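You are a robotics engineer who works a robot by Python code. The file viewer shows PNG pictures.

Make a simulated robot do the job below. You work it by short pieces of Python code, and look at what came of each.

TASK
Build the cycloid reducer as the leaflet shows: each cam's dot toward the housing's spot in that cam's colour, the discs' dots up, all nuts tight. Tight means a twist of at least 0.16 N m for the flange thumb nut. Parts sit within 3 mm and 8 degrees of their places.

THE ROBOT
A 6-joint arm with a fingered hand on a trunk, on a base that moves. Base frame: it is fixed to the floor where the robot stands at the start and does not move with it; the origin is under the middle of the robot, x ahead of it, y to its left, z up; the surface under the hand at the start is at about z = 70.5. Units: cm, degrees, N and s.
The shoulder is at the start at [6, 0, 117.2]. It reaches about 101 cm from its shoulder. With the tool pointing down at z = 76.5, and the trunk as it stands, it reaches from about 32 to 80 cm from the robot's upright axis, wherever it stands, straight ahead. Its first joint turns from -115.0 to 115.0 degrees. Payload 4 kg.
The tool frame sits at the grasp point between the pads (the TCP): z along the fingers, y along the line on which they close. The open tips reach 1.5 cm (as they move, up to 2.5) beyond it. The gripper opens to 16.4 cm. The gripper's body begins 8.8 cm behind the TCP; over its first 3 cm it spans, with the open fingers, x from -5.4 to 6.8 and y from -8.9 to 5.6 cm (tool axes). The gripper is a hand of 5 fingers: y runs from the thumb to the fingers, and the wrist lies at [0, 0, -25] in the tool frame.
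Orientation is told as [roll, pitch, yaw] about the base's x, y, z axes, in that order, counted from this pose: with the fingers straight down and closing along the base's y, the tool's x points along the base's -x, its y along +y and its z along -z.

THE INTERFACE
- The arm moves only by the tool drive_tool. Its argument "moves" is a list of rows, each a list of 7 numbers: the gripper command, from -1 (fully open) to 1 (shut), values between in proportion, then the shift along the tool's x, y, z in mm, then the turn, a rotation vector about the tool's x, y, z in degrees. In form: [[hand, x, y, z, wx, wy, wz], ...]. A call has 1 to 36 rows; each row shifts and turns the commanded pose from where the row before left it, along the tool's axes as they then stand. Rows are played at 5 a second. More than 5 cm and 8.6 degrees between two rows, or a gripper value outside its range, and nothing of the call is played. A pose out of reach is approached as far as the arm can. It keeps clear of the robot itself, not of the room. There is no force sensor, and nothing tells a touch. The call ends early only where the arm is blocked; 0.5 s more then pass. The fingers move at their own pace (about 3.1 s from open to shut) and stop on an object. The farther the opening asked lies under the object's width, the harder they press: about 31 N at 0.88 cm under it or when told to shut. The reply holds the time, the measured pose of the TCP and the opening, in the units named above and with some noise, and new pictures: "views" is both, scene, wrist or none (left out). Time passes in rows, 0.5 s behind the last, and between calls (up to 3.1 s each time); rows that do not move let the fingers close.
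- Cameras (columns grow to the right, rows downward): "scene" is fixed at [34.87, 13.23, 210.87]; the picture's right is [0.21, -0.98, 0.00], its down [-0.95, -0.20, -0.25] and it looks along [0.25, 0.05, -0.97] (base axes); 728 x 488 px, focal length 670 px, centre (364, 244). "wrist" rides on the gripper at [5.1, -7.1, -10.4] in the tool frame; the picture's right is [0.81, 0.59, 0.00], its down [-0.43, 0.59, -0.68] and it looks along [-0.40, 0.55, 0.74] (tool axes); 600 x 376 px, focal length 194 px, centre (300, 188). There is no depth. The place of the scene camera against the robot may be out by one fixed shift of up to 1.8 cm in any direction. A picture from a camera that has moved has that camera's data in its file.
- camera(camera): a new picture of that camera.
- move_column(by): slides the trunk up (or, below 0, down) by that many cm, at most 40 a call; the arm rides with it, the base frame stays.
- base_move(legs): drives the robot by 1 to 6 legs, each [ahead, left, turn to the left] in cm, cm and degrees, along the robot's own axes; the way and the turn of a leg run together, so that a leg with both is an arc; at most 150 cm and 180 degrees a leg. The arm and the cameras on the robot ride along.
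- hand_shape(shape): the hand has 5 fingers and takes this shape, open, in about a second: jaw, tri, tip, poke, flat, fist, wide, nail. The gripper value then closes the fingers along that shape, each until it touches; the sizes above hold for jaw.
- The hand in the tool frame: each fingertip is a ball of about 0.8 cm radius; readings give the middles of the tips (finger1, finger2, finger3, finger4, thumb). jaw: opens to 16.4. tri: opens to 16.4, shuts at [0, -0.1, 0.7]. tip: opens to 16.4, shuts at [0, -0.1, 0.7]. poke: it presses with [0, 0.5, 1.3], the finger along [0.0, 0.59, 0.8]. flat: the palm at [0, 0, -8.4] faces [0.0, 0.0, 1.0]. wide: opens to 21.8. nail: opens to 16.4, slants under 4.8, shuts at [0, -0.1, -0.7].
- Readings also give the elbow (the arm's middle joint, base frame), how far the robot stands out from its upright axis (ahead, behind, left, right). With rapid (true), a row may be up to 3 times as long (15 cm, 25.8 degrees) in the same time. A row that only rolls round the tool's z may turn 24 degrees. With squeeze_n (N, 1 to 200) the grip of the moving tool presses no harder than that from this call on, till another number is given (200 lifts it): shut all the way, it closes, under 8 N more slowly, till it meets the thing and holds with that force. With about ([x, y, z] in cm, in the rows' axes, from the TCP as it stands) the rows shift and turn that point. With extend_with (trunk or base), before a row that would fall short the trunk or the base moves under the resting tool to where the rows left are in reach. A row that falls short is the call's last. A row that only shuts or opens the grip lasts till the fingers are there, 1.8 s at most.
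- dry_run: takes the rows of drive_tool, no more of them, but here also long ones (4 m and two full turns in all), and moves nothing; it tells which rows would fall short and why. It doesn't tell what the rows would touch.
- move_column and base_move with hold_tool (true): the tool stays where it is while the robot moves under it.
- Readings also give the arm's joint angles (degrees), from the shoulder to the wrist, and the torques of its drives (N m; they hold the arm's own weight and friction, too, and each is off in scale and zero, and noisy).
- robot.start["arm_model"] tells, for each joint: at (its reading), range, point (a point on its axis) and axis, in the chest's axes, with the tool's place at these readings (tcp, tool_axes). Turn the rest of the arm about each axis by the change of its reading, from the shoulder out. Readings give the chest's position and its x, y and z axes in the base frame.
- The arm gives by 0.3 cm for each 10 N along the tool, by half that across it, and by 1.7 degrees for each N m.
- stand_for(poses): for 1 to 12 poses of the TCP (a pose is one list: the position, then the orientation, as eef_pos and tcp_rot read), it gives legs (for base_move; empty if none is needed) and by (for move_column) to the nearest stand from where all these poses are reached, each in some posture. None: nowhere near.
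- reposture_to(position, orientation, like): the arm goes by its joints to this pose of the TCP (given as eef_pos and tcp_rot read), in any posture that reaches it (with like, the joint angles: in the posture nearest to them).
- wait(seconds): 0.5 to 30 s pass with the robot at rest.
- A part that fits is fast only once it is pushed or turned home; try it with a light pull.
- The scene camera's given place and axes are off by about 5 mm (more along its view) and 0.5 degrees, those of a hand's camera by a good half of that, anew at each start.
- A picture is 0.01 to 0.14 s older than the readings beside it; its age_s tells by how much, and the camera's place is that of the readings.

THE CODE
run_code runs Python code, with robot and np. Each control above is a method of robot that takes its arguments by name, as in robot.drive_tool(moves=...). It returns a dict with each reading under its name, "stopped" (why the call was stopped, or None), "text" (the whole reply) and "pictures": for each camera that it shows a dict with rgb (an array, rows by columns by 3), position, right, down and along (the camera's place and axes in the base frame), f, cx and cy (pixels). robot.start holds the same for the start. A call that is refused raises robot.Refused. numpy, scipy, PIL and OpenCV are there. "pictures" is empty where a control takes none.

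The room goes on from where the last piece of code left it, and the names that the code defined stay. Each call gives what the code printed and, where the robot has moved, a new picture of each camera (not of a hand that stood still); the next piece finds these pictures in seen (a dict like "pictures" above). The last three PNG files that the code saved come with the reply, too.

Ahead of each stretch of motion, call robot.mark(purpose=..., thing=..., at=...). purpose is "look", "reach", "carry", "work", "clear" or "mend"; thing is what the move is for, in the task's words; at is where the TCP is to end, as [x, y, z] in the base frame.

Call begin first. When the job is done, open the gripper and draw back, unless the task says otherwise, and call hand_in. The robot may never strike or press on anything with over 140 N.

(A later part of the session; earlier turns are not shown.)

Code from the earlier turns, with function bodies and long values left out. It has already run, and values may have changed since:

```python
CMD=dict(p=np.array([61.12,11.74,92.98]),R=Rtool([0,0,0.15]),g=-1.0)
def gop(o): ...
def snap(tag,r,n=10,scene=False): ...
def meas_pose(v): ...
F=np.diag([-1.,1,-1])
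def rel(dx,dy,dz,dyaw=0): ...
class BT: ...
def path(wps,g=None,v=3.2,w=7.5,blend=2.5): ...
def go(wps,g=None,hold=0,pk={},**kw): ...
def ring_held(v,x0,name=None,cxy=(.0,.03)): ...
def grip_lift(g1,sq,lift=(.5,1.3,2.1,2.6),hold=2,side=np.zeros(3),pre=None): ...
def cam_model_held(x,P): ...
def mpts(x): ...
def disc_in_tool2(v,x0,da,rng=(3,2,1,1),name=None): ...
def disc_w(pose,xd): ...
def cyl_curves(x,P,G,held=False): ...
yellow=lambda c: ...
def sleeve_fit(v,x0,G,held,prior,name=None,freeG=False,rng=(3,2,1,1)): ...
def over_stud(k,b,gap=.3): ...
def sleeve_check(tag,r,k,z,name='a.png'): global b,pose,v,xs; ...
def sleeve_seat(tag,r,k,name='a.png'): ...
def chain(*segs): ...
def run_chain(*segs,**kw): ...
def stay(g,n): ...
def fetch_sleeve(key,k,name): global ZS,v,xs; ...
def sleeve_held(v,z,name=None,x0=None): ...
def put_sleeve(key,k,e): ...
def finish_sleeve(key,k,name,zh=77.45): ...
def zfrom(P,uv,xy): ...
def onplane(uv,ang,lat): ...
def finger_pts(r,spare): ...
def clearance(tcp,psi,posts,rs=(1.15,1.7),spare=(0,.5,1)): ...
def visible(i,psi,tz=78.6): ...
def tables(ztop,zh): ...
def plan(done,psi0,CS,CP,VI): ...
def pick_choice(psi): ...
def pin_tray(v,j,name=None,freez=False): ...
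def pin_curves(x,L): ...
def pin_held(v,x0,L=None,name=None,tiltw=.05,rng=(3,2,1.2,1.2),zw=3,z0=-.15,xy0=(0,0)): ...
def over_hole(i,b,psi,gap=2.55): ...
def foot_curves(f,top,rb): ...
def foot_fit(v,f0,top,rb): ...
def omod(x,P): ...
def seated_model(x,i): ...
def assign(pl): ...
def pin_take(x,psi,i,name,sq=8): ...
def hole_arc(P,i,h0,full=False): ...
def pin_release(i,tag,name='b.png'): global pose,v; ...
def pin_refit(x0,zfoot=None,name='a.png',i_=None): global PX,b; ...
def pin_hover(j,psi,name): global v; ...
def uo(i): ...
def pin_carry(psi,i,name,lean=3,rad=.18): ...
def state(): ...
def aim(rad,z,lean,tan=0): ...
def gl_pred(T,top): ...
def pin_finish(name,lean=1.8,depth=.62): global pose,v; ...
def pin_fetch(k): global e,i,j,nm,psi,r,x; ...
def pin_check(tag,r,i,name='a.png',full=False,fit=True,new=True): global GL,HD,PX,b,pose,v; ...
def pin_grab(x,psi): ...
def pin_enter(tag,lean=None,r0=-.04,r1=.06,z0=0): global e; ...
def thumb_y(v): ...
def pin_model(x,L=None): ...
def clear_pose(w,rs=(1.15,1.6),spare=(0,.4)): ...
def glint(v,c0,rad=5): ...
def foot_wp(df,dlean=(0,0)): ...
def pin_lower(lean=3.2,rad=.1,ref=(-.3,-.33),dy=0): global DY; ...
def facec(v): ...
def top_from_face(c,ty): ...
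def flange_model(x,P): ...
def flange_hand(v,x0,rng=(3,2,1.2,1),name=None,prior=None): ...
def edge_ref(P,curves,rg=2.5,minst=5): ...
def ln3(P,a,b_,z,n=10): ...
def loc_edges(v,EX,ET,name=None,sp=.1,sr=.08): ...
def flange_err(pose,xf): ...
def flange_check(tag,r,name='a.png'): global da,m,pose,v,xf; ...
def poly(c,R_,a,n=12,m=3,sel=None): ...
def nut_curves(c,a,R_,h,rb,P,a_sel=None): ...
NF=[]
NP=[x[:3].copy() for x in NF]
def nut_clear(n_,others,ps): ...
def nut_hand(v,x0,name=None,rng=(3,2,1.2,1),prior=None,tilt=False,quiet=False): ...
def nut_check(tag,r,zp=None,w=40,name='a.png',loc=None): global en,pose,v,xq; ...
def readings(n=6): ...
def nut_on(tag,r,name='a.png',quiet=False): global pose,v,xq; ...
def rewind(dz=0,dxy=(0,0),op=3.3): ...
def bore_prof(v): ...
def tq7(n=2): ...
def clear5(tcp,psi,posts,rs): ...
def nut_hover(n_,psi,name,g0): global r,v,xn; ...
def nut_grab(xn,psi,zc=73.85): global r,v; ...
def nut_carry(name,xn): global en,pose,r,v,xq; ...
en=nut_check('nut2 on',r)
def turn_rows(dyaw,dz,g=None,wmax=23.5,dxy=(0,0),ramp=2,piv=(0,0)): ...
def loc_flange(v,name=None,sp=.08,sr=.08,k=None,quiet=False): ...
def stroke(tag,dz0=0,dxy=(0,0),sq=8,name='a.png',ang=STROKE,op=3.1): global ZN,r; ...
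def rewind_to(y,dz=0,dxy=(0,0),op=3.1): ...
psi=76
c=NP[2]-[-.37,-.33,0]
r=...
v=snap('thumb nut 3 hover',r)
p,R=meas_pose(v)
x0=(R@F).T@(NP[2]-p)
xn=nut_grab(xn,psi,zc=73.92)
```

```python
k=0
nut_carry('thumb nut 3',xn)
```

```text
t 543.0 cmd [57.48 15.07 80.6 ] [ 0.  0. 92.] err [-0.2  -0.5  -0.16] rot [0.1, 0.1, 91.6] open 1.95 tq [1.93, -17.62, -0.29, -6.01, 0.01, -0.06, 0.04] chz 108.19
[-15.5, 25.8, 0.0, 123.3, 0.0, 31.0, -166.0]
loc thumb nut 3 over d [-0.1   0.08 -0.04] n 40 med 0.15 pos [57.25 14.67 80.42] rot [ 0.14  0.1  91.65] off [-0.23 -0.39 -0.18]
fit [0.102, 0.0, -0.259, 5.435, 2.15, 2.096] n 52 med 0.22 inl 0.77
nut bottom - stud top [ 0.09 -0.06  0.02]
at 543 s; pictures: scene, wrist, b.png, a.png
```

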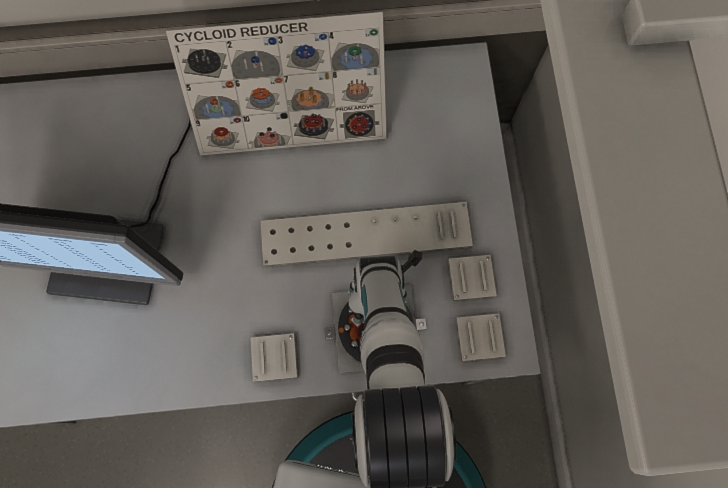

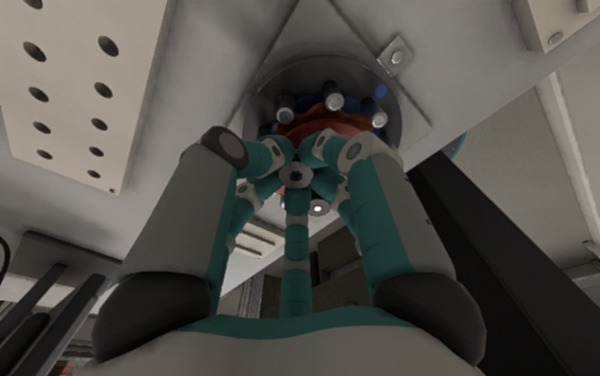

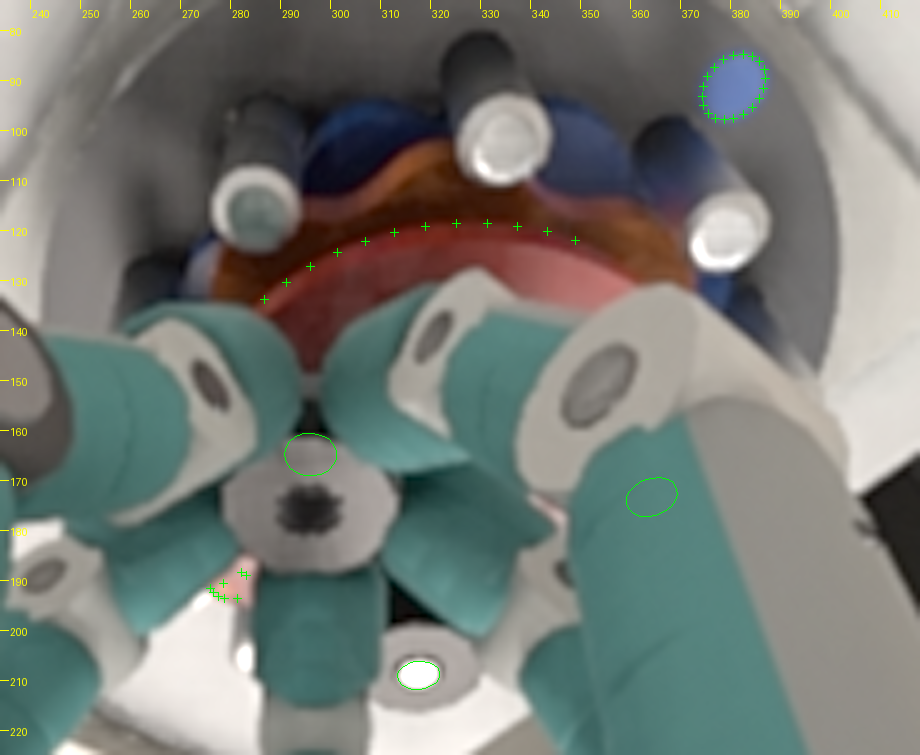

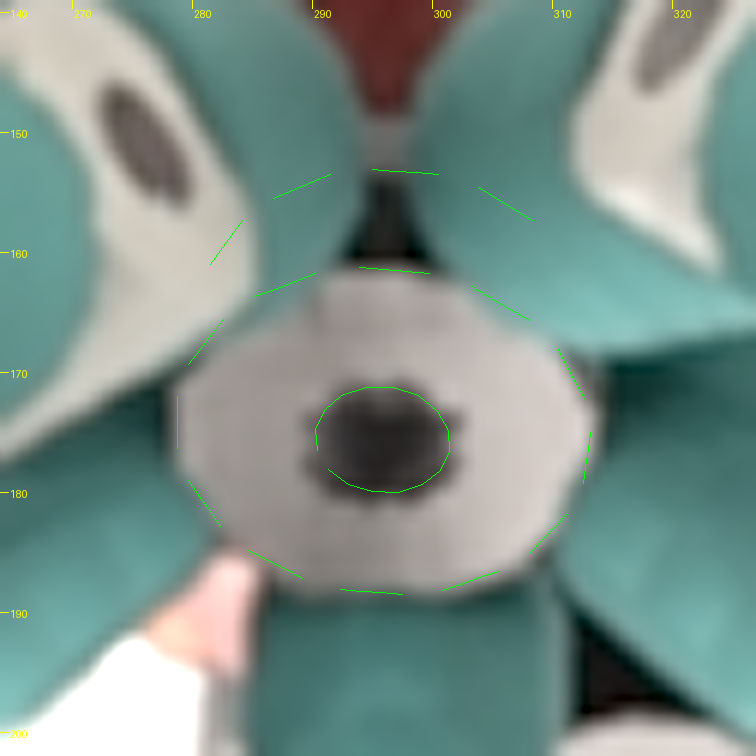

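```python
dx,dy=-en[0],-en[1]
r=go([rel(dx,dy,0),rel(dx,dy,-.55)],hold=1,pk=dict(v=.1,blend=.04))
en=nut_check('nut3 d1',r,loc='b.png'); print(r['fingertips'])
```

```text
t 545.1 cmd [57.4  15.13 80.05] [ 0.  0. 92.] err [-0.24 -0.4  -0.07] rot [0.2, 0.1, 91.6] open 1.96 tq [2.6, -18.28, -0.37, -6.05, -0.26, -0.2, 0.08] chz 108.19
loc nut3 d1 d [-0.15  0.02 -0.09] n 41 med 0.12 pos [57.05 14.69 79.79] rot [ 0.18  0.11 91.66] off [-0.35 -0.44 -0.26]
fit [0.13, 0.011, -0.26, 6.946, 3.169, 0.3] n 51 med 0.22 inl 0.8
nut bottom - stud top [-0.13 -0.02 -0.61]
[[1.63, -0.45, 0.69], [1.0, 1.35, 0.66], [-1.02, 1.4, 0.57], [-1.74, -0.61, 0.66], [-0.06, -1.84, 0.68]]
at 545 s; pictures: scene, wrist, b.png, a.png
```

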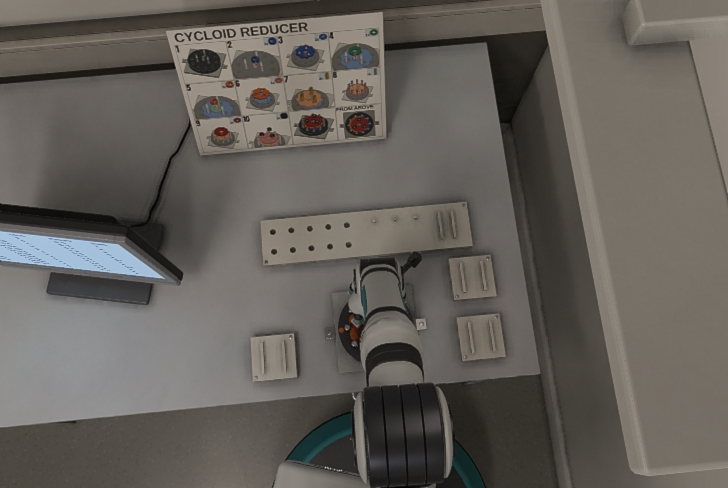

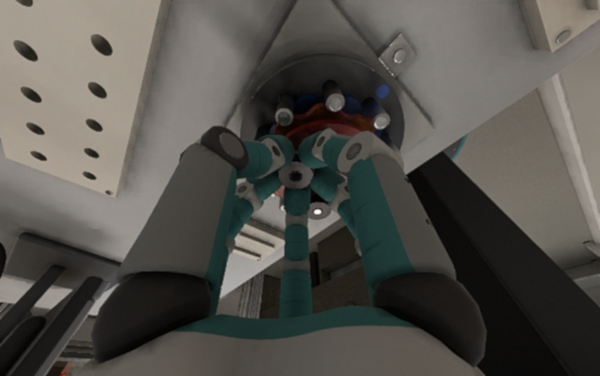

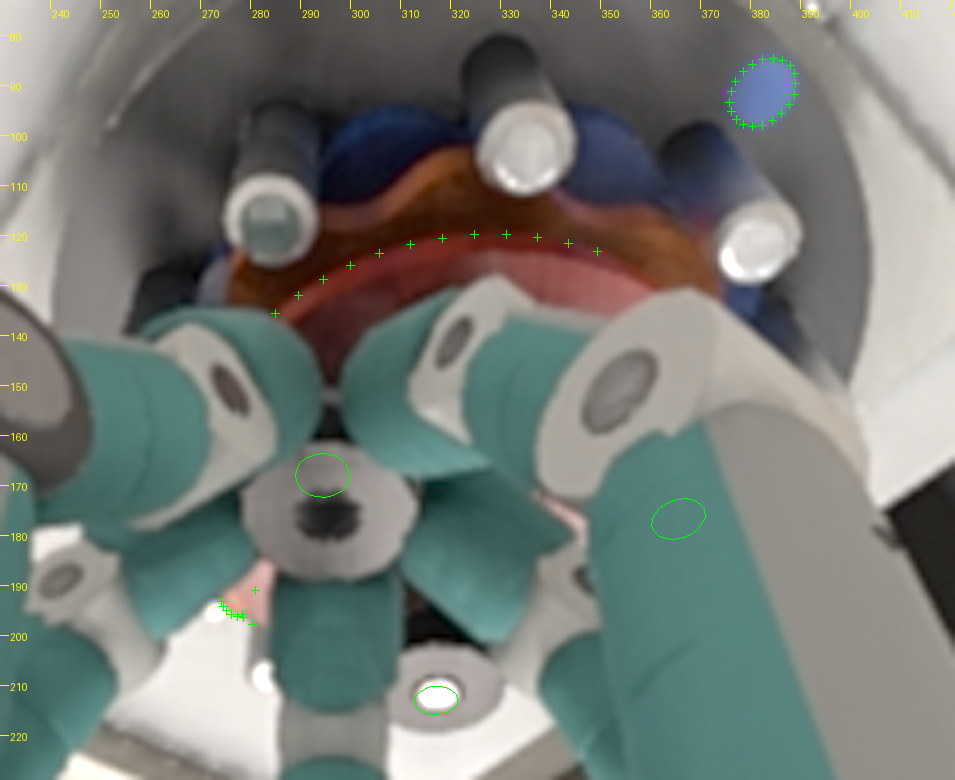

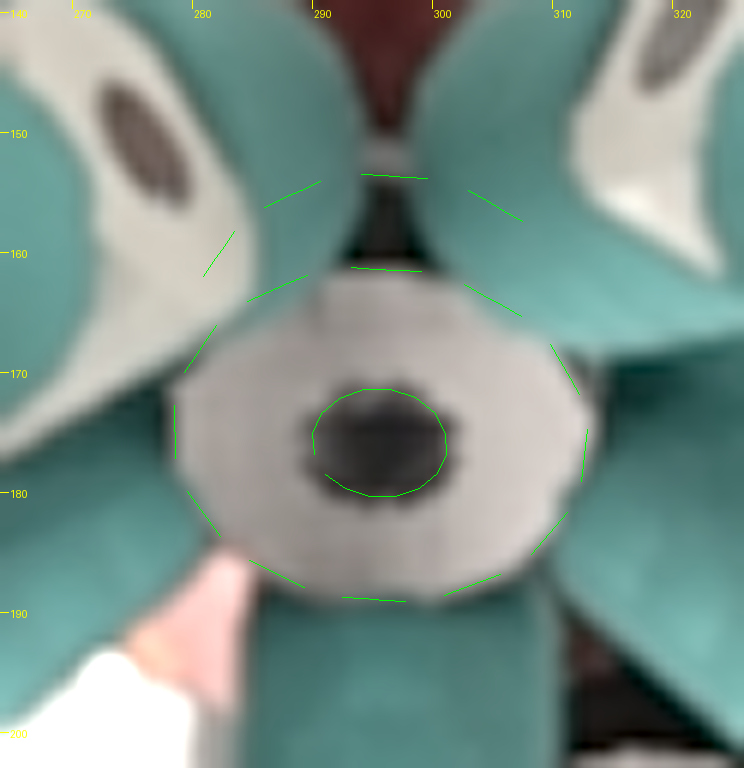

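```python
robot.mark(purpose='work',thing='thumb nut 3',at=[57.16,14.84,79.25])
PV=np.array([.11,0.])
r=run_chain(lambda:turn_rows(-332,-.52,piv=PV,dxy=(.08,.01)),squeeze_n=8)
ZN=79.12
z=nut_on('nut3 t2',r,'a.png'); print(bore_prof(v).round().astype(int).tolist()[5:22]); print(r['joint angles'], r['fingertips'])
```

```text
t 548.9 cmd [57.53 15.16 79.53] [  0.   0. 120.] err [-0.32 -0.42 -0.02] rot [0.3, -0.2, 119.9] open 2.04 tq [2.28, -18.42, -0.1, -7.07, -0.05, -0.42, 0.02] chz 108.19
loc nut3 t2 d [-0.02  0.06 -0.03] n 35 med 0.17 pos [57.25 14.74 79.54] rot [  0.25  -0.2  119.9 ] off [-0.28 -0.41  0.01]
stud in hand [0.12 0.03] nut in hand [ 0.13  0.03 -0.2 ] angle in hand 5.7 world 5.6 top z 79.34 tq7 0.02
[69, 67, 45, 15, 2, 5, 6, 6, 6, 7, 6, 16, 39, 55, 57, 57, 57]
[-15.5, 27.1, 0.0, 123.2, 0.4, 29.9, 165.4] [[1.63, -0.45, 0.69], [1.0, 1.35, 0.66], [-0.95, 1.58, 0.56], [-1.75, -0.5, 0.78], [-0.06, -1.84, 0.68]]
at 549 s; pictures: scene, wrist, a.png
```

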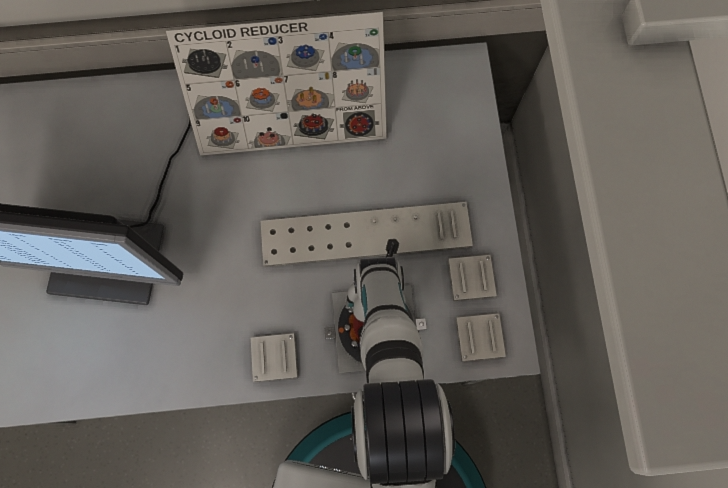

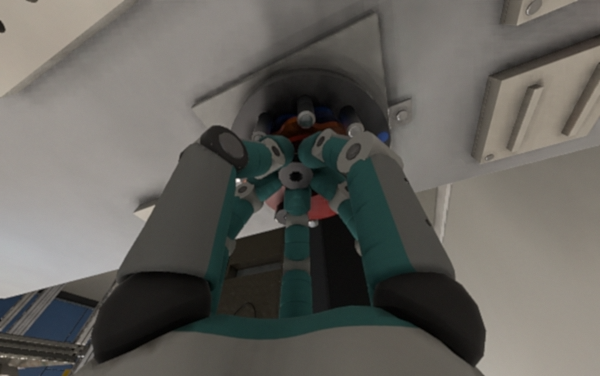

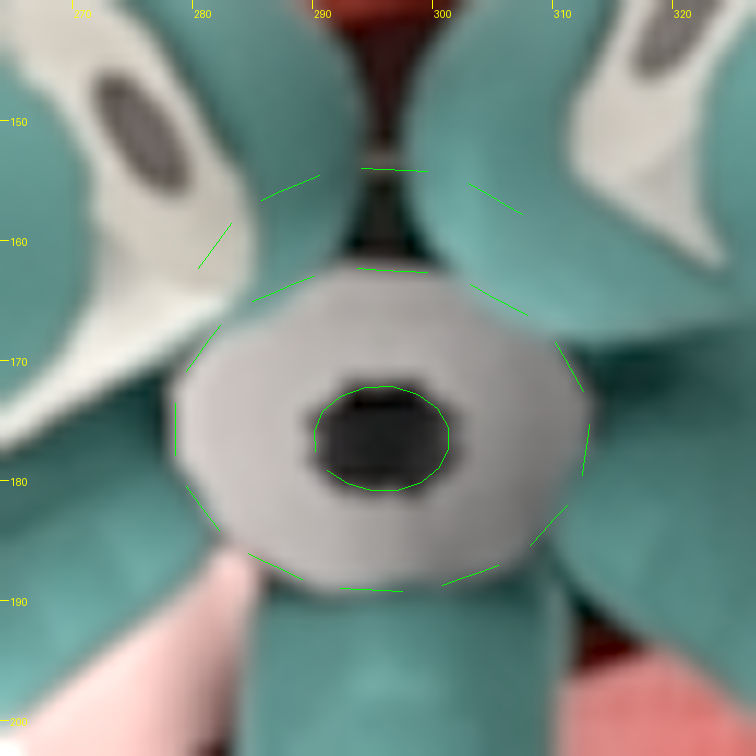

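```python
r=go([rel(0,0,-.27)],hold=0,pk=dict(v=.12))
z=nut_on('nut3 t3',r,'a.png'); print(bore_prof(v).round().astype(int).tolist()[5:22]); print(r['fingertips'])
```

```text
t 550.1 cmd [57.53 15.16 79.26] [  0.   0. 120.] err [-0.39 -0.44 -0.01] rot [0.3, -0.1, 120.1] open 1.98 tq [0.74, -18.82, 0.0, -7.34, 0.04, -0.63, 0.12] chz 108.19
loc nut3 t3 d [-0.04  0.09  0.04] n 31 med 0.16 pos [57.17 14.74 79.27] rot [  0.24  -0.19 120.08] off [-0.36 -0.42  0.01]
stud in hand [ 0.09 -0.04] nut in hand [ 0.15 -0.04 -0.14] angle in hand 4.2 world 4.3 top z 79.13 tq7 0.12
[73, 71, 88, 127, 141, 140, 124, 73, 21, 4, 6, 12, 34, 55, 60, 60, 59]
[[1.55, -0.48, 0.66], [0.84, 1.33, 0.7], [-1.12, 1.39, 0.62], [-1.8, -0.57, 0.73], [-0.06, -1.84, 0.68]]
at 550 s; pictures: scene, wrist, a.png
```

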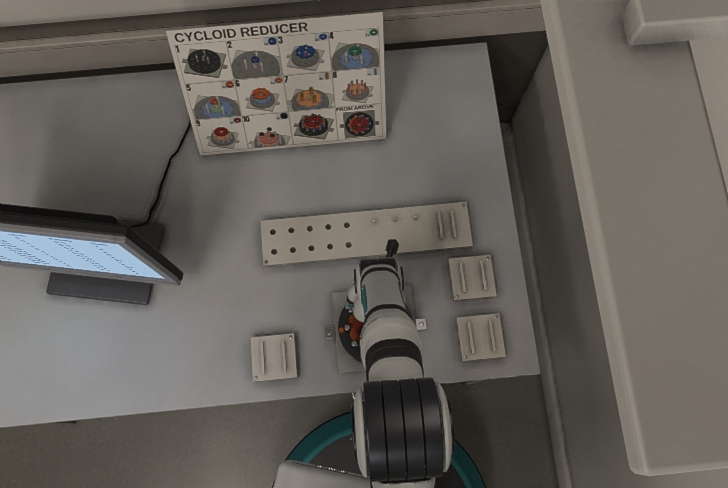

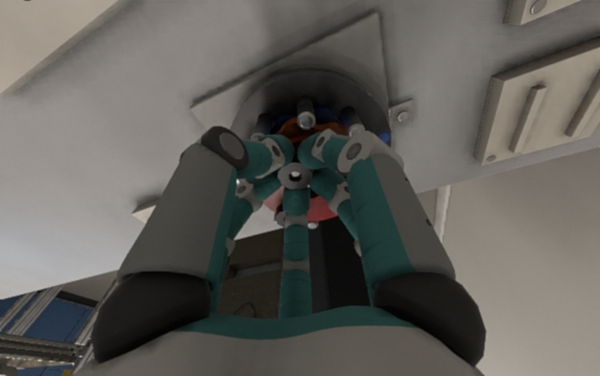

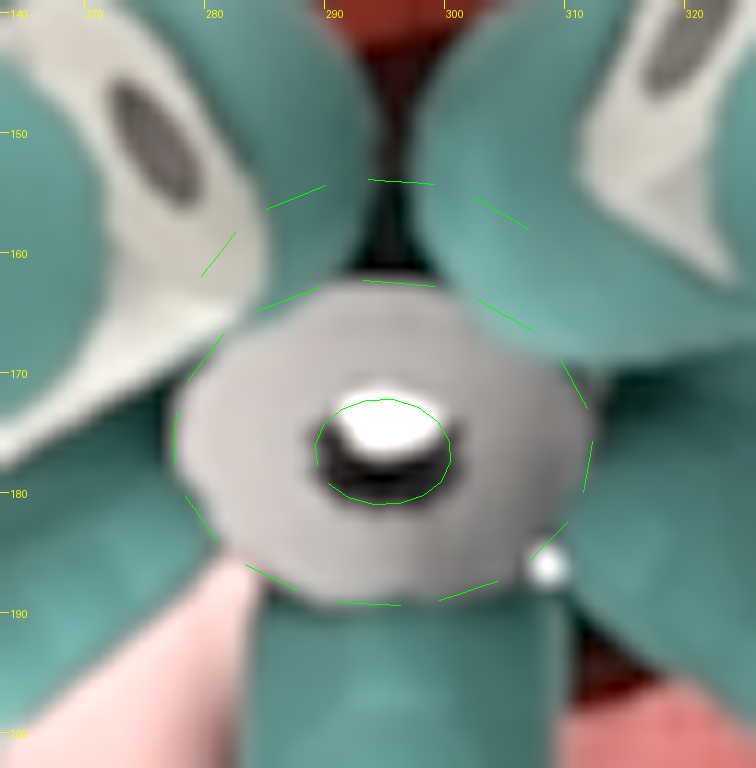

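```python
ZN=79.13
z=stroke('nut3 s1',dz0=-.03,dxy=(57.47-CMD['p'][0],15.24-CMD['p'][1]))
```

```text
t 559.9 cmd [57.47 15.24 79.11] [  0.   0. 120.] err [-0.36 -0.39 -0.05] rot [0.3, -0.3, 119.8] open 1.95 tq [2.02, -17.86, 0.19, -5.82, -0.13, -0.01, 0.14] chz 108.19
stud in hand [0.05 0.03] nut in hand [0.05 0.03 0.03] angle in hand 1.5 world 1.4 top z 79.07 tq7 0.14
expected 79.01 bore [71, 70, 67, 104, 166, 182, 177, 177, 166, 114, 48, 7, 5, 22, 48, 61, 62]
[[1.57, -0.69, 0.58], [1.06, 1.41, 0.6], [-1.05, 1.46, 0.55], [-1.66, -0.59, 0.68], [0.06, -1.72, 0.65]] [2.02, -17.86, 0.19, -5.82, -0.13, -0.01, 0.14]
at 560 s; pictures: scene, wrist, a.png
```

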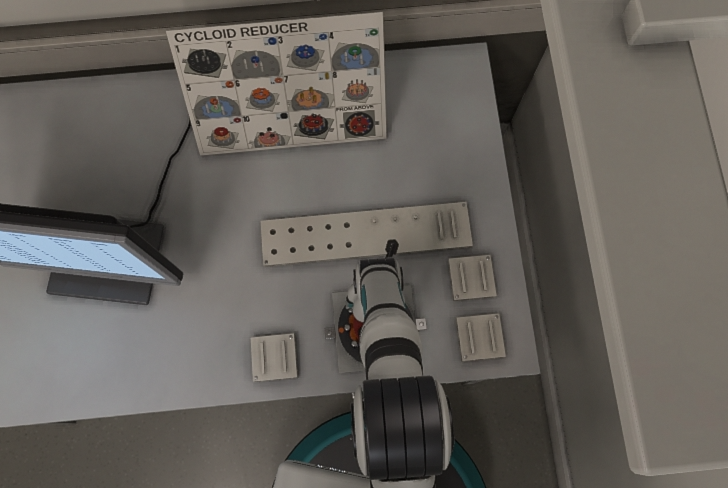

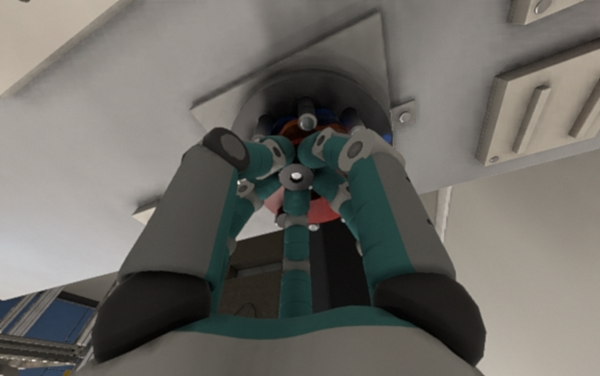

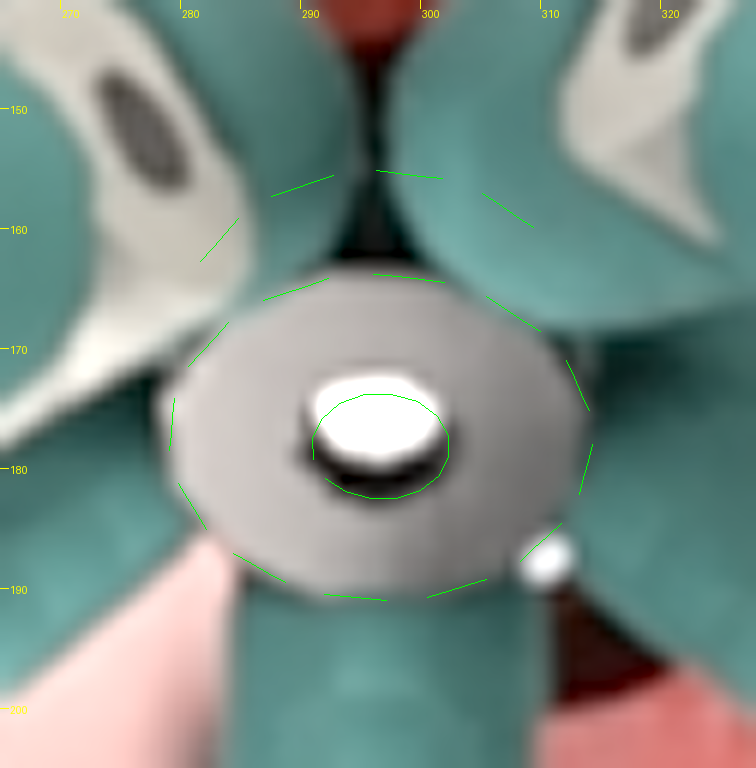

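```python
ZN=79.04
z=stroke('nut3 s2',dz0=.1,name='a.png')
if r['joint torques'][6]<.2 and z>78.84:
    z=stroke('nut3 s3',dz0=0.02,name='b.png')
```

```text
t 569.5 cmd [57.47 15.24 79.1 ] [  0.   0. 120.] err [-0.4  -0.41  0.02] rot [0.3, -0.3, 119.8] open 1.89 tq [1.64, -18.52, 0.0, -5.39, -0.17, -0.15, 0.11] chz 108.19
stud in hand [ 0.05 -0.01] nut in hand [ 0.06 -0.01 -0.19] angle in hand 18.5 world 18.3 top z 78.91 tq7 0.11
expected 78.92 bore [66, 112, 186, 214, 211, 208, 211, 200, 144, 65, 11, 21, 44, 54, 55, 55, 55]
[[1.57, -0.69, 0.58], [1.06, 1.41, 0.6], [-1.1, 1.41, 0.69], [-1.66, -0.59, 0.58], [0.05, -1.72, 0.75]] [1.64, -18.52, 0.0, -5.39, -0.17, -0.15, 0.11]
t 579.5 cmd [57.47 15.24 79.  ] [  0.   0. 120.] err [-0.3  -0.46 -0.12] rot [0.3, 0.2, 119.4] open 1.97 tq [2.17, -18.71, -0.08, -5.72, -0.02, -0.06, 0.09] chz 108.19
stud in hand [0.07 0.07] nut in hand [ 0.09  0.07 -0.07] angle in hand 18.7 world 18.2 top z 78.81 tq7 0.09
expected 78.81 bore [71, 71, 68, 67, 126, 200, 216, 207, 205, 208, 190, 120, 46, 34, 55, 60, 58]
[[1.55, -0.48, 0.73], [1.16, 1.61, 0.54], [-1.18, 1.48, 0.63], [-1.75, -0.5, 0.7], [0.07, -1.64, 0.72]] [2.17, -18.71, -0.08, -5.72, -0.02, -0.06, 0.09]
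at 579 s; pictures: scene, wrist, a.png, b.png
```

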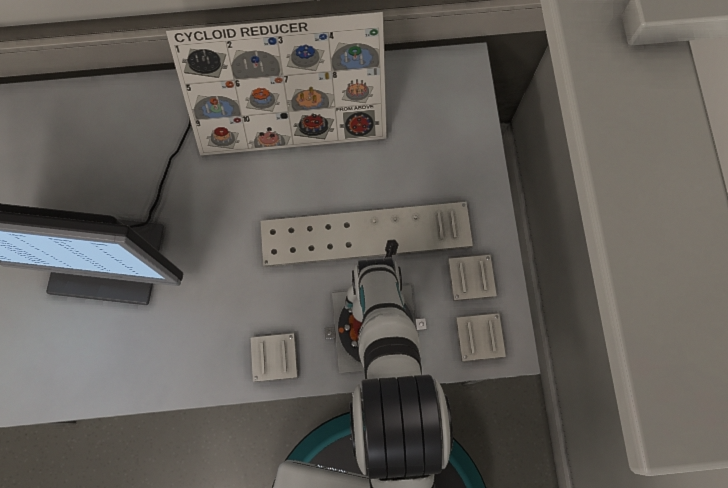

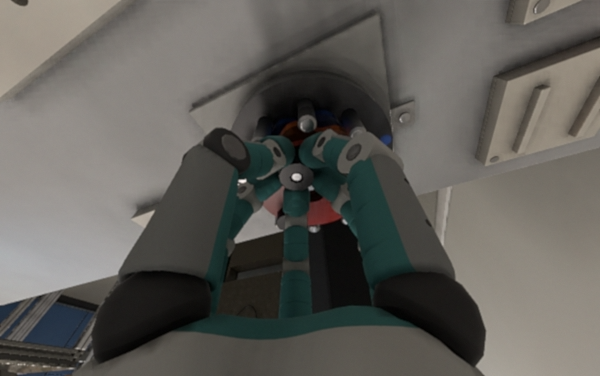

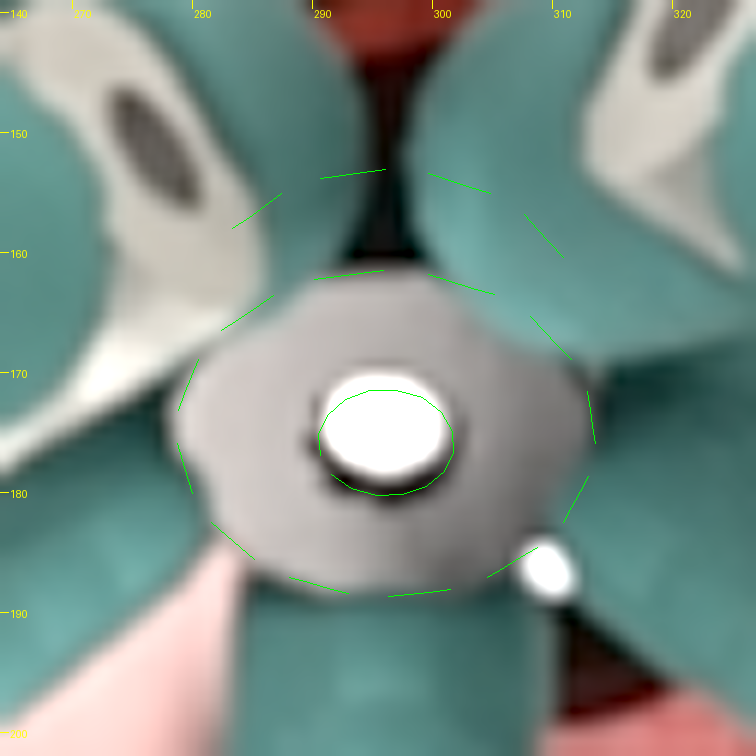

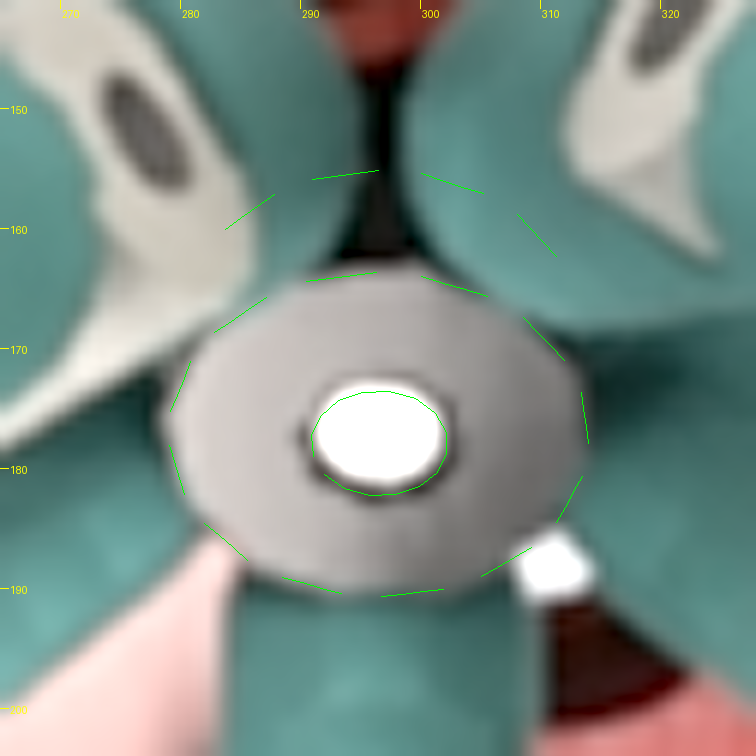

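```python
ZN=78.81
z=stroke('nut3 s4',dz0=.02,name='a.png')
```

```text
t 589.3 cmd [57.47 15.24 78.91] [  0.   0. 120.] err [-0.29 -0.38 -0.18] rot [0.1, 0.0, 119.6] open 1.98 tq [0.39, -17.54, -0.35, -5.83, 0.12, -0.06, 0.12] chz 108.19
stud in hand [0.04 0.02] nut in hand [ 0.05  0.02 -0.03] angle in hand 25.9 world 25.6 top z 78.69 tq7 0.12
expected 78.69 bore [71, 72, 69, 49, 53, 133, 208, 221, 219, 221, 225, 210, 132, 54, 61, 66, 63]
[[1.55, -0.48, 0.73], [1.12, 1.4, 0.6], [-1.08, 1.47, 0.55], [-1.72, -0.48, 0.55], [-0.02, -1.67, 0.74]] [0.39, -17.54, -0.35, -5.83, 0.12, -0.06, 0.12]
at 589 s; pictures: scene, wrist, a.png
```

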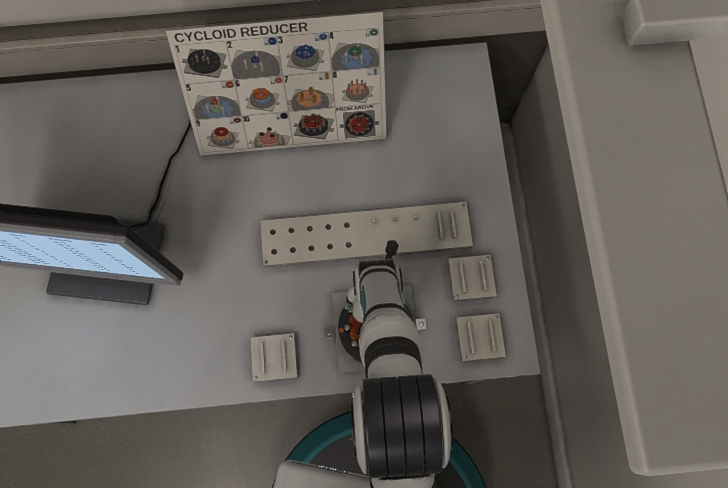

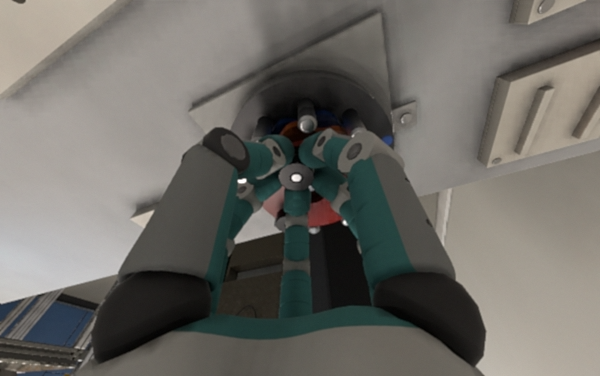

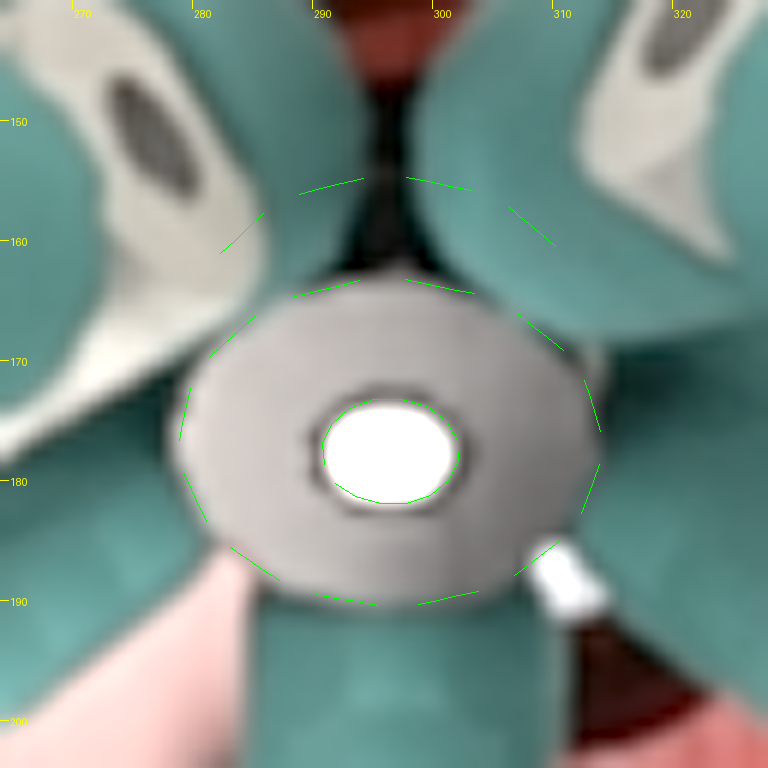

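```python
r=run_chain(*rewind_to(0,.05,(0,0)),lambda:turn_rows(-30,-.005,ramp=1),squeeze_n=8)
print(r['fingertips'])
for i in range(5):
    if r['joint torques'][6]>.165: break
    r=run_chain(lambda:turn_rows(-30,-.005,ramp=1),squeeze_n=8)
    print(r['fingertips'])
ZN=78.68
z=nut_on('nut3 s5',r,'a.png',quiet=True)
```

```text
t 595.3 cmd [57.47 15.24 78.95] [  0.   0. -30.] err [-0.33 -0.4  -0.25] rot [-0.2, 0.1, -30.3] open 1.92 tq [0.73, -19.51, -0.33, -7.22, 0.23, -0.84, 0.1] chz 108.2
[[1.65, -0.62, 0.71], [1.12, 1.4, 0.6], [-0.96, 1.53, 0.55], [-1.65, -0.52, 0.6], [0.04, -1.67, 0.63]]
t 596.2 cmd [57.47 15.24 78.95] [  0.   0. -60.] err [-0.43 -0.41 -0.27] rot [-0.3, -0.1, -60.4] open 1.96 tq [0.82, -21.03, -0.24, -7.43, 0.08, -0.78, 0.15] chz 108.19
[[1.59, -0.59, 0.55], [1.12, 1.4, 0.6], [-1.09, 1.43, 0.59], [-1.7, -0.59, 0.61], [0.04, -1.76, 0.69]]
t 597.1 cmd [57.47 15.24 78.94] [  0.   0. -90.] err [-0.43 -0.41 -0.27] rot [-0.1, -0.2, -90.7] open 1.96 tq [2.39, -20.54, 0.06, -7.68, -0.22, -0.62, 0.07] chz 108.19
[[1.59, -0.59, 0.55], [1.12, 1.4, 0.6], [-1.09, 1.43, 0.59], [-1.56, -0.58, 0.57], [0.04, -1.76, 0.69]]
t 598.0 cmd [57.47 15.24 78.94] [   0.    0. -120.] err [-0.4  -0.42 -0.28] rot [0.0, -0.3, -120.1] open 1.98 tq [2.38, -19.93, 0.12, -7.94, -0.08, -0.62, 0.22] chz 108.19
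[[1.47, -0.68, 0.59], [1.1, 1.16, 0.5], [-0.89, 1.32, 0.65], [-1.63, -0.5, 0.59], [0.02, -1.61, 0.63]]
stud in hand [ 0.02 -0.09] nut in hand [ 0.   -0.08  0.  ] angle in hand 5.6 world 5.5 top z 78.77 tq7 0.22
at 598 s; pictures: scene, wrist, a.png
```

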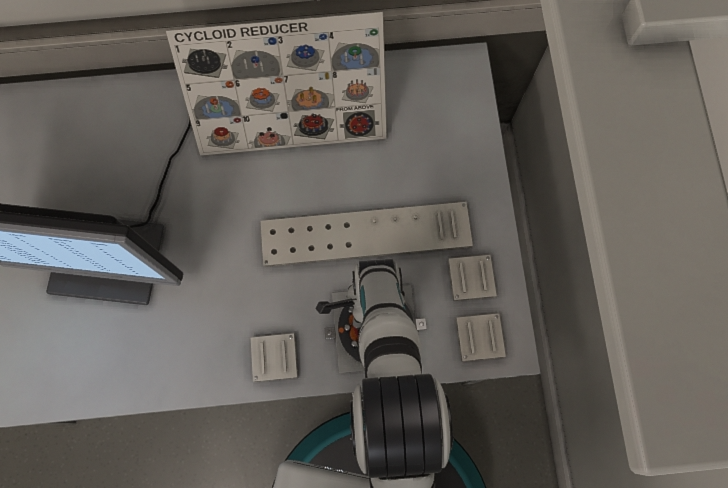

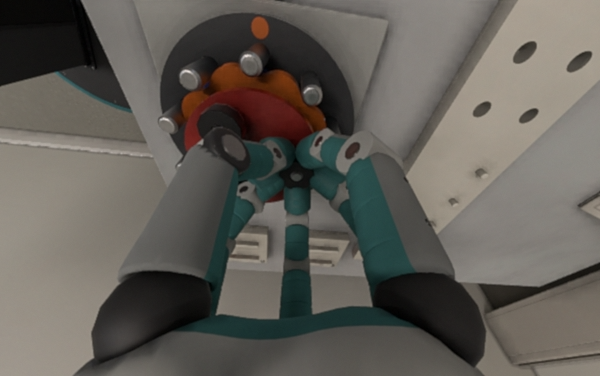

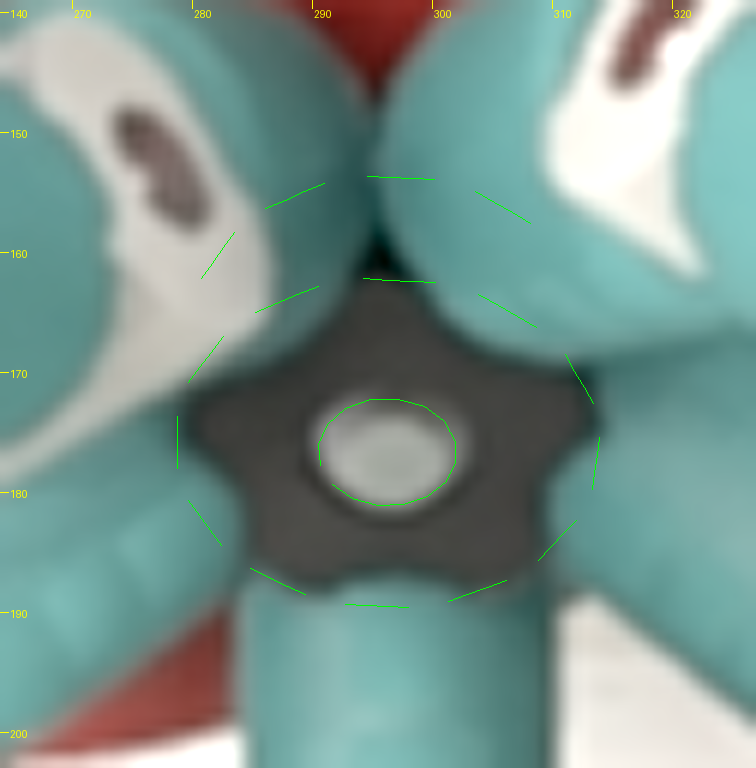

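```python
r=run_chain(lambda:stay(1.0,1),lambda:turn_rows(-10,0,ramp=0),squeeze_n=24)
t=[r['joint torques'][6]]+tq7(1); print(r['fingertips'],t)
z=nut_on('nut3 s6',r,'b.png',quiet=True)
if np.mean(t)<.36:
    r=run_chain(lambda:turn_rows(-7,0,ramp=0),squeeze_n=28)
    t=[r['joint torques'][6]]+tq7(1); print(r['fingertips'],t)
    z=nut_on('nut3 s7',r,'a.png',quiet=True)
```

```text
t 598.8 cmd [57.47 15.24 78.94] [   0.    0. -130.] err [-0.38 -0.4  -0.26] rot [-0.3, -0.4, -130.3] open 1.93 tq [2.86, -20.61, -0.37, -7.76, 0.0, -0.83, 0.32] chz 108.19
[[1.43, -0.71, 0.66], [1.1, 1.16, 0.48], [-0.73, 1.29, 0.48], [-1.45, -0.36, 0.5], [0.02, -1.49, 0.62]] [0.32, 0.19]
stud in hand [-0.   -0.07] nut in hand [-0.09 -0.07  0.05] angle in hand 27.2 world 16.9 top z 78.76 tq7 0.32
t 599.9 cmd [57.47 15.24 78.94] [   0.    0. -137.] err [-0.38 -0.38 -0.28] rot [-0.1, -0.3, -136.9] open 2.0 tq [2.6, -20.68, -0.09, -7.04, -0.07, -0.93, 0.37] chz 108.19
[[1.36, -0.59, 0.55], [0.98, 1.15, 0.53], [-0.79, 1.25, 0.59], [-1.31, -0.48, 0.47], [0.01, -1.48, 0.48]] [0.37, 0.39]
stud in hand [-0.   -0.05] nut in hand [-0.04 -0.05  0.07] angle in hand 12.1 world 25.2 top z 78.74 tq7 0.37
at 600 s; pictures: scene, wrist, b.png, a.png
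```

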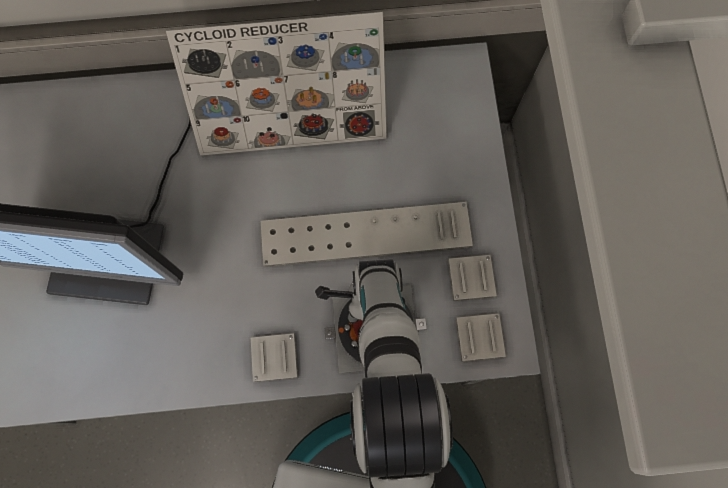

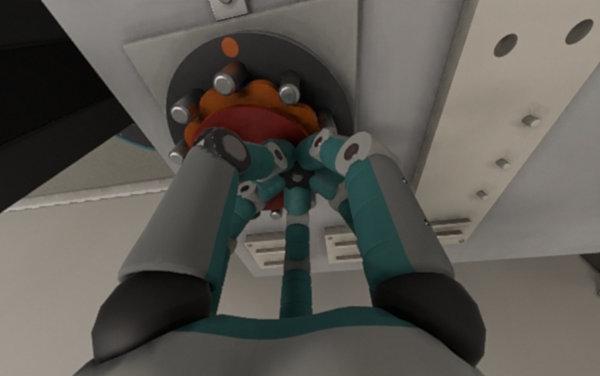

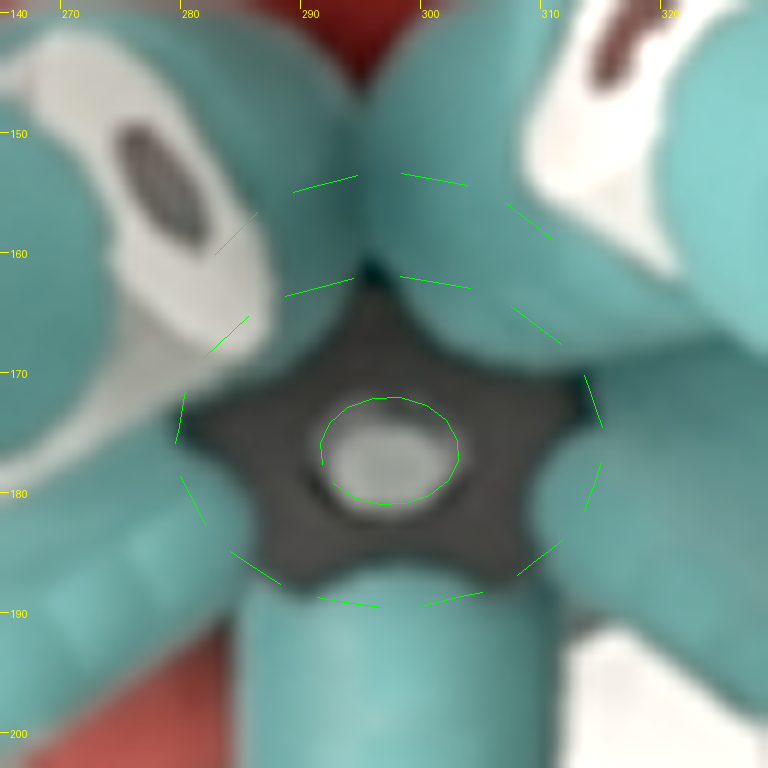

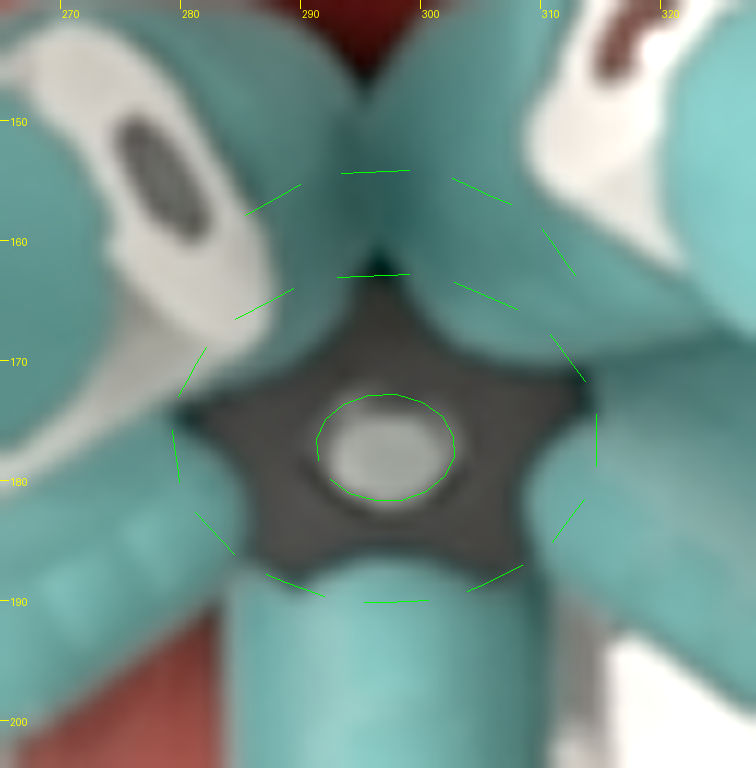

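```python
robot.mark(purpose='clear',thing='thumb nut 3',at=[57.16,14.84,80.6])
r=run_chain(lambda:stay(gop(3.3),1),squeeze_n=12)
v=snap('nut3 open',r); print(r['fingertips'],r['joint torques'])
k=1
robot.mark(purpose='reach',thing='thumb nut 1',at=[51.94,16.02,78.9])
r=go([rel(0,0,81.3-CMD['p'][2]),(52.27,16.41,81.3,CMD['yaw']+17),(52.27,16.41,80.3,CMD['yaw']+17)],g=gop(3.3),hold=1,pk=dict(v=1.4,w=8,blend=1.0))
ZN=78.69
z=nut_on('nut1 again hover',r,'a.png'); print(r['fingertips'],r['joint angles'])
```

```text
t 601.8 cmd [57.47 15.24 78.94] [   0.    0. -137.] err [-0.31 -0.37 -0.25] rot [0.0, -0.2, -137.2] open 3.26 tq [1.33, -18.7, 0.09, -5.09, 0.07, -0.07, 0.06] chz 108.19
[[2.29, -0.82, 0.66], [1.43, 1.91, 0.59], [-1.41, 1.99, 0.69], [-2.39, -0.8, 0.71], [-0.01, -2.41, 0.67]] [1.33, -18.7, 0.09, -5.09, 0.07, -0.07, 0.06]
t 603.7 cmd [52.27 16.41 80.3 ] [   0.    0. -120.] err [-0.12 -0.39 -0.18] rot [-0.1, 0.0, -120.3] open 3.26 tq [0.75, -15.84, -0.23, -5.39, 0.13, -0.02, 0.05] chz 108.19
loc nut1 again hover d [-0.03 -0.03  0.13] n 45 med 0.22 pos [52.18 15.99 80.25] rot [  -0.03    0.02 -120.34] off [-0.09 -0.42 -0.05]
stud in hand [ 0.09 -0.22] nut in hand [ 0.1  -0.22 -1.41] angle in hand 15.5 world 15.2 top z 78.83 tq7 0.05
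[[2.29, -0.82, 0.66], [1.43, 1.91, 0.59], [-1.41, 1.99, 0.69], [-2.39, -0.8, 0.71], [-0.01, -2.41, 0.67]] [-19.4, 21.6, 0.0, 131.5, 0.3, 26.8, 49.6]
at 604 s; pictures: scene, wrist, a.png
```

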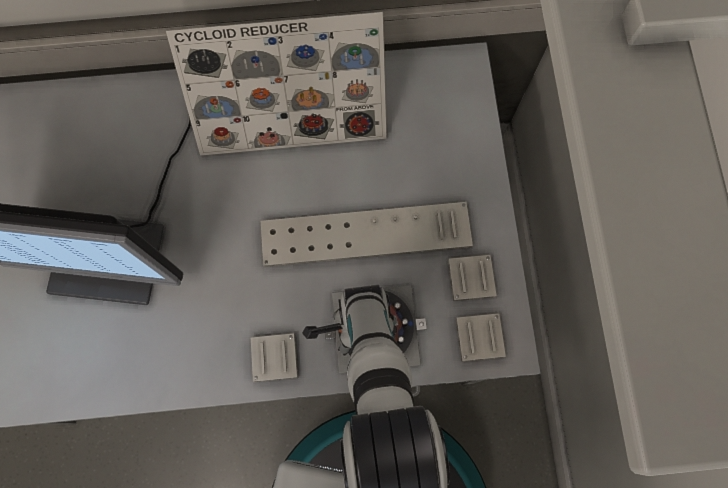

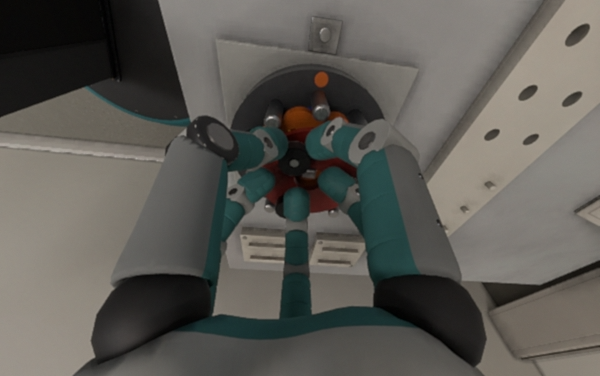

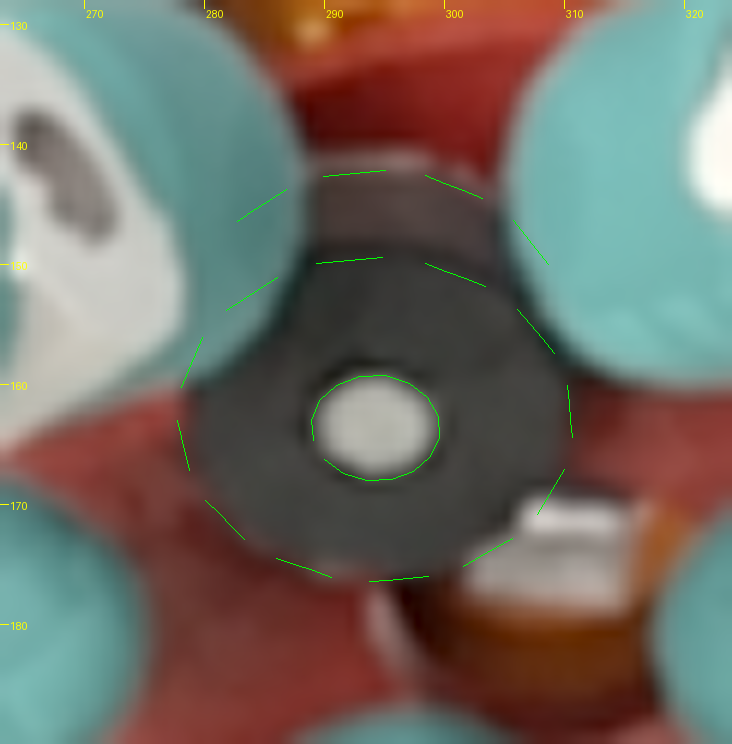

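```python
robot.mark(purpose='work',thing='thumb nut 1',at=[51.94,16.02,78.85])
r=run_chain(lambda:path([rel(-.15,.02,-.3),rel(-.15,.02,78.98-CMD['p'][2])],v=.6,blend=.2),lambda:stay(CMD['g'],1),lambda:stay(1.0,1),squeeze_n=22)
z=nut_on('nut1 again grip',r,'b.png'); print(r['fingertips'])
r=run_chain(lambda:turn_rows(-10,0,ramp=0),squeeze_n=24)
t=[r['joint torques'][6]]+tq7(1); print(r['fingertips'],t)
z=nut_on('nut1 again 1',r,'a.png',quiet=True)
```

```text
t 605.9 cmd [52.12 16.43 78.98] [   0.    0. -120.] err [-0.26 -0.4  -0.27] rot [-0.1, 0.1, -120.4] open 1.79 tq [0.76, -16.46, 0.2, -4.54, -0.03, -0.09, 0.08] chz 108.19
loc nut1 again grip d [0.05 0.   0.13] n 42 med 0.19 pos [51.98 16.02 78.9 ] rot [  -0.09    0.05 -120.44] off [-0.14 -0.41 -0.08]
stud in hand [ 0.02 -0.04] nut in hand [ 0.02 -0.03 -0.16] angle in hand 24.2 world 23.7 top z 78.74 tq7 0.08
[[1.62, -0.54, 0.71], [1.02, 1.32, 0.67], [-0.98, 1.42, 0.64], [-1.51, -0.64, 0.58], [-0.04, -1.7, 0.67]]
t 606.6 cmd [52.12 16.43 78.98] [   0.    0. -130.] err [-0.3  -0.42 -0.31] rot [-0.2, 0.0, -130.3] open 1.79 tq [1.73, -17.04, 0.23, -5.39, 0.0, -0.1, 0.16] chz 108.2
[[1.47, -0.71, 0.66], [1.18, 1.32, 0.72], [-0.8, 1.52, 0.64], [-1.65, -0.46, 0.56], [-0.03, -1.63, 0.56]] [0.16, 0.18]
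stud in hand [-0.02 -0.01] nut in hand [-0.02 -0.01 -0.1 ] angle in hand 9.0 world 28.9 top z 78.74 tq7 0.16
at 607 s; pictures: scene, wrist, b.png, a.png
```

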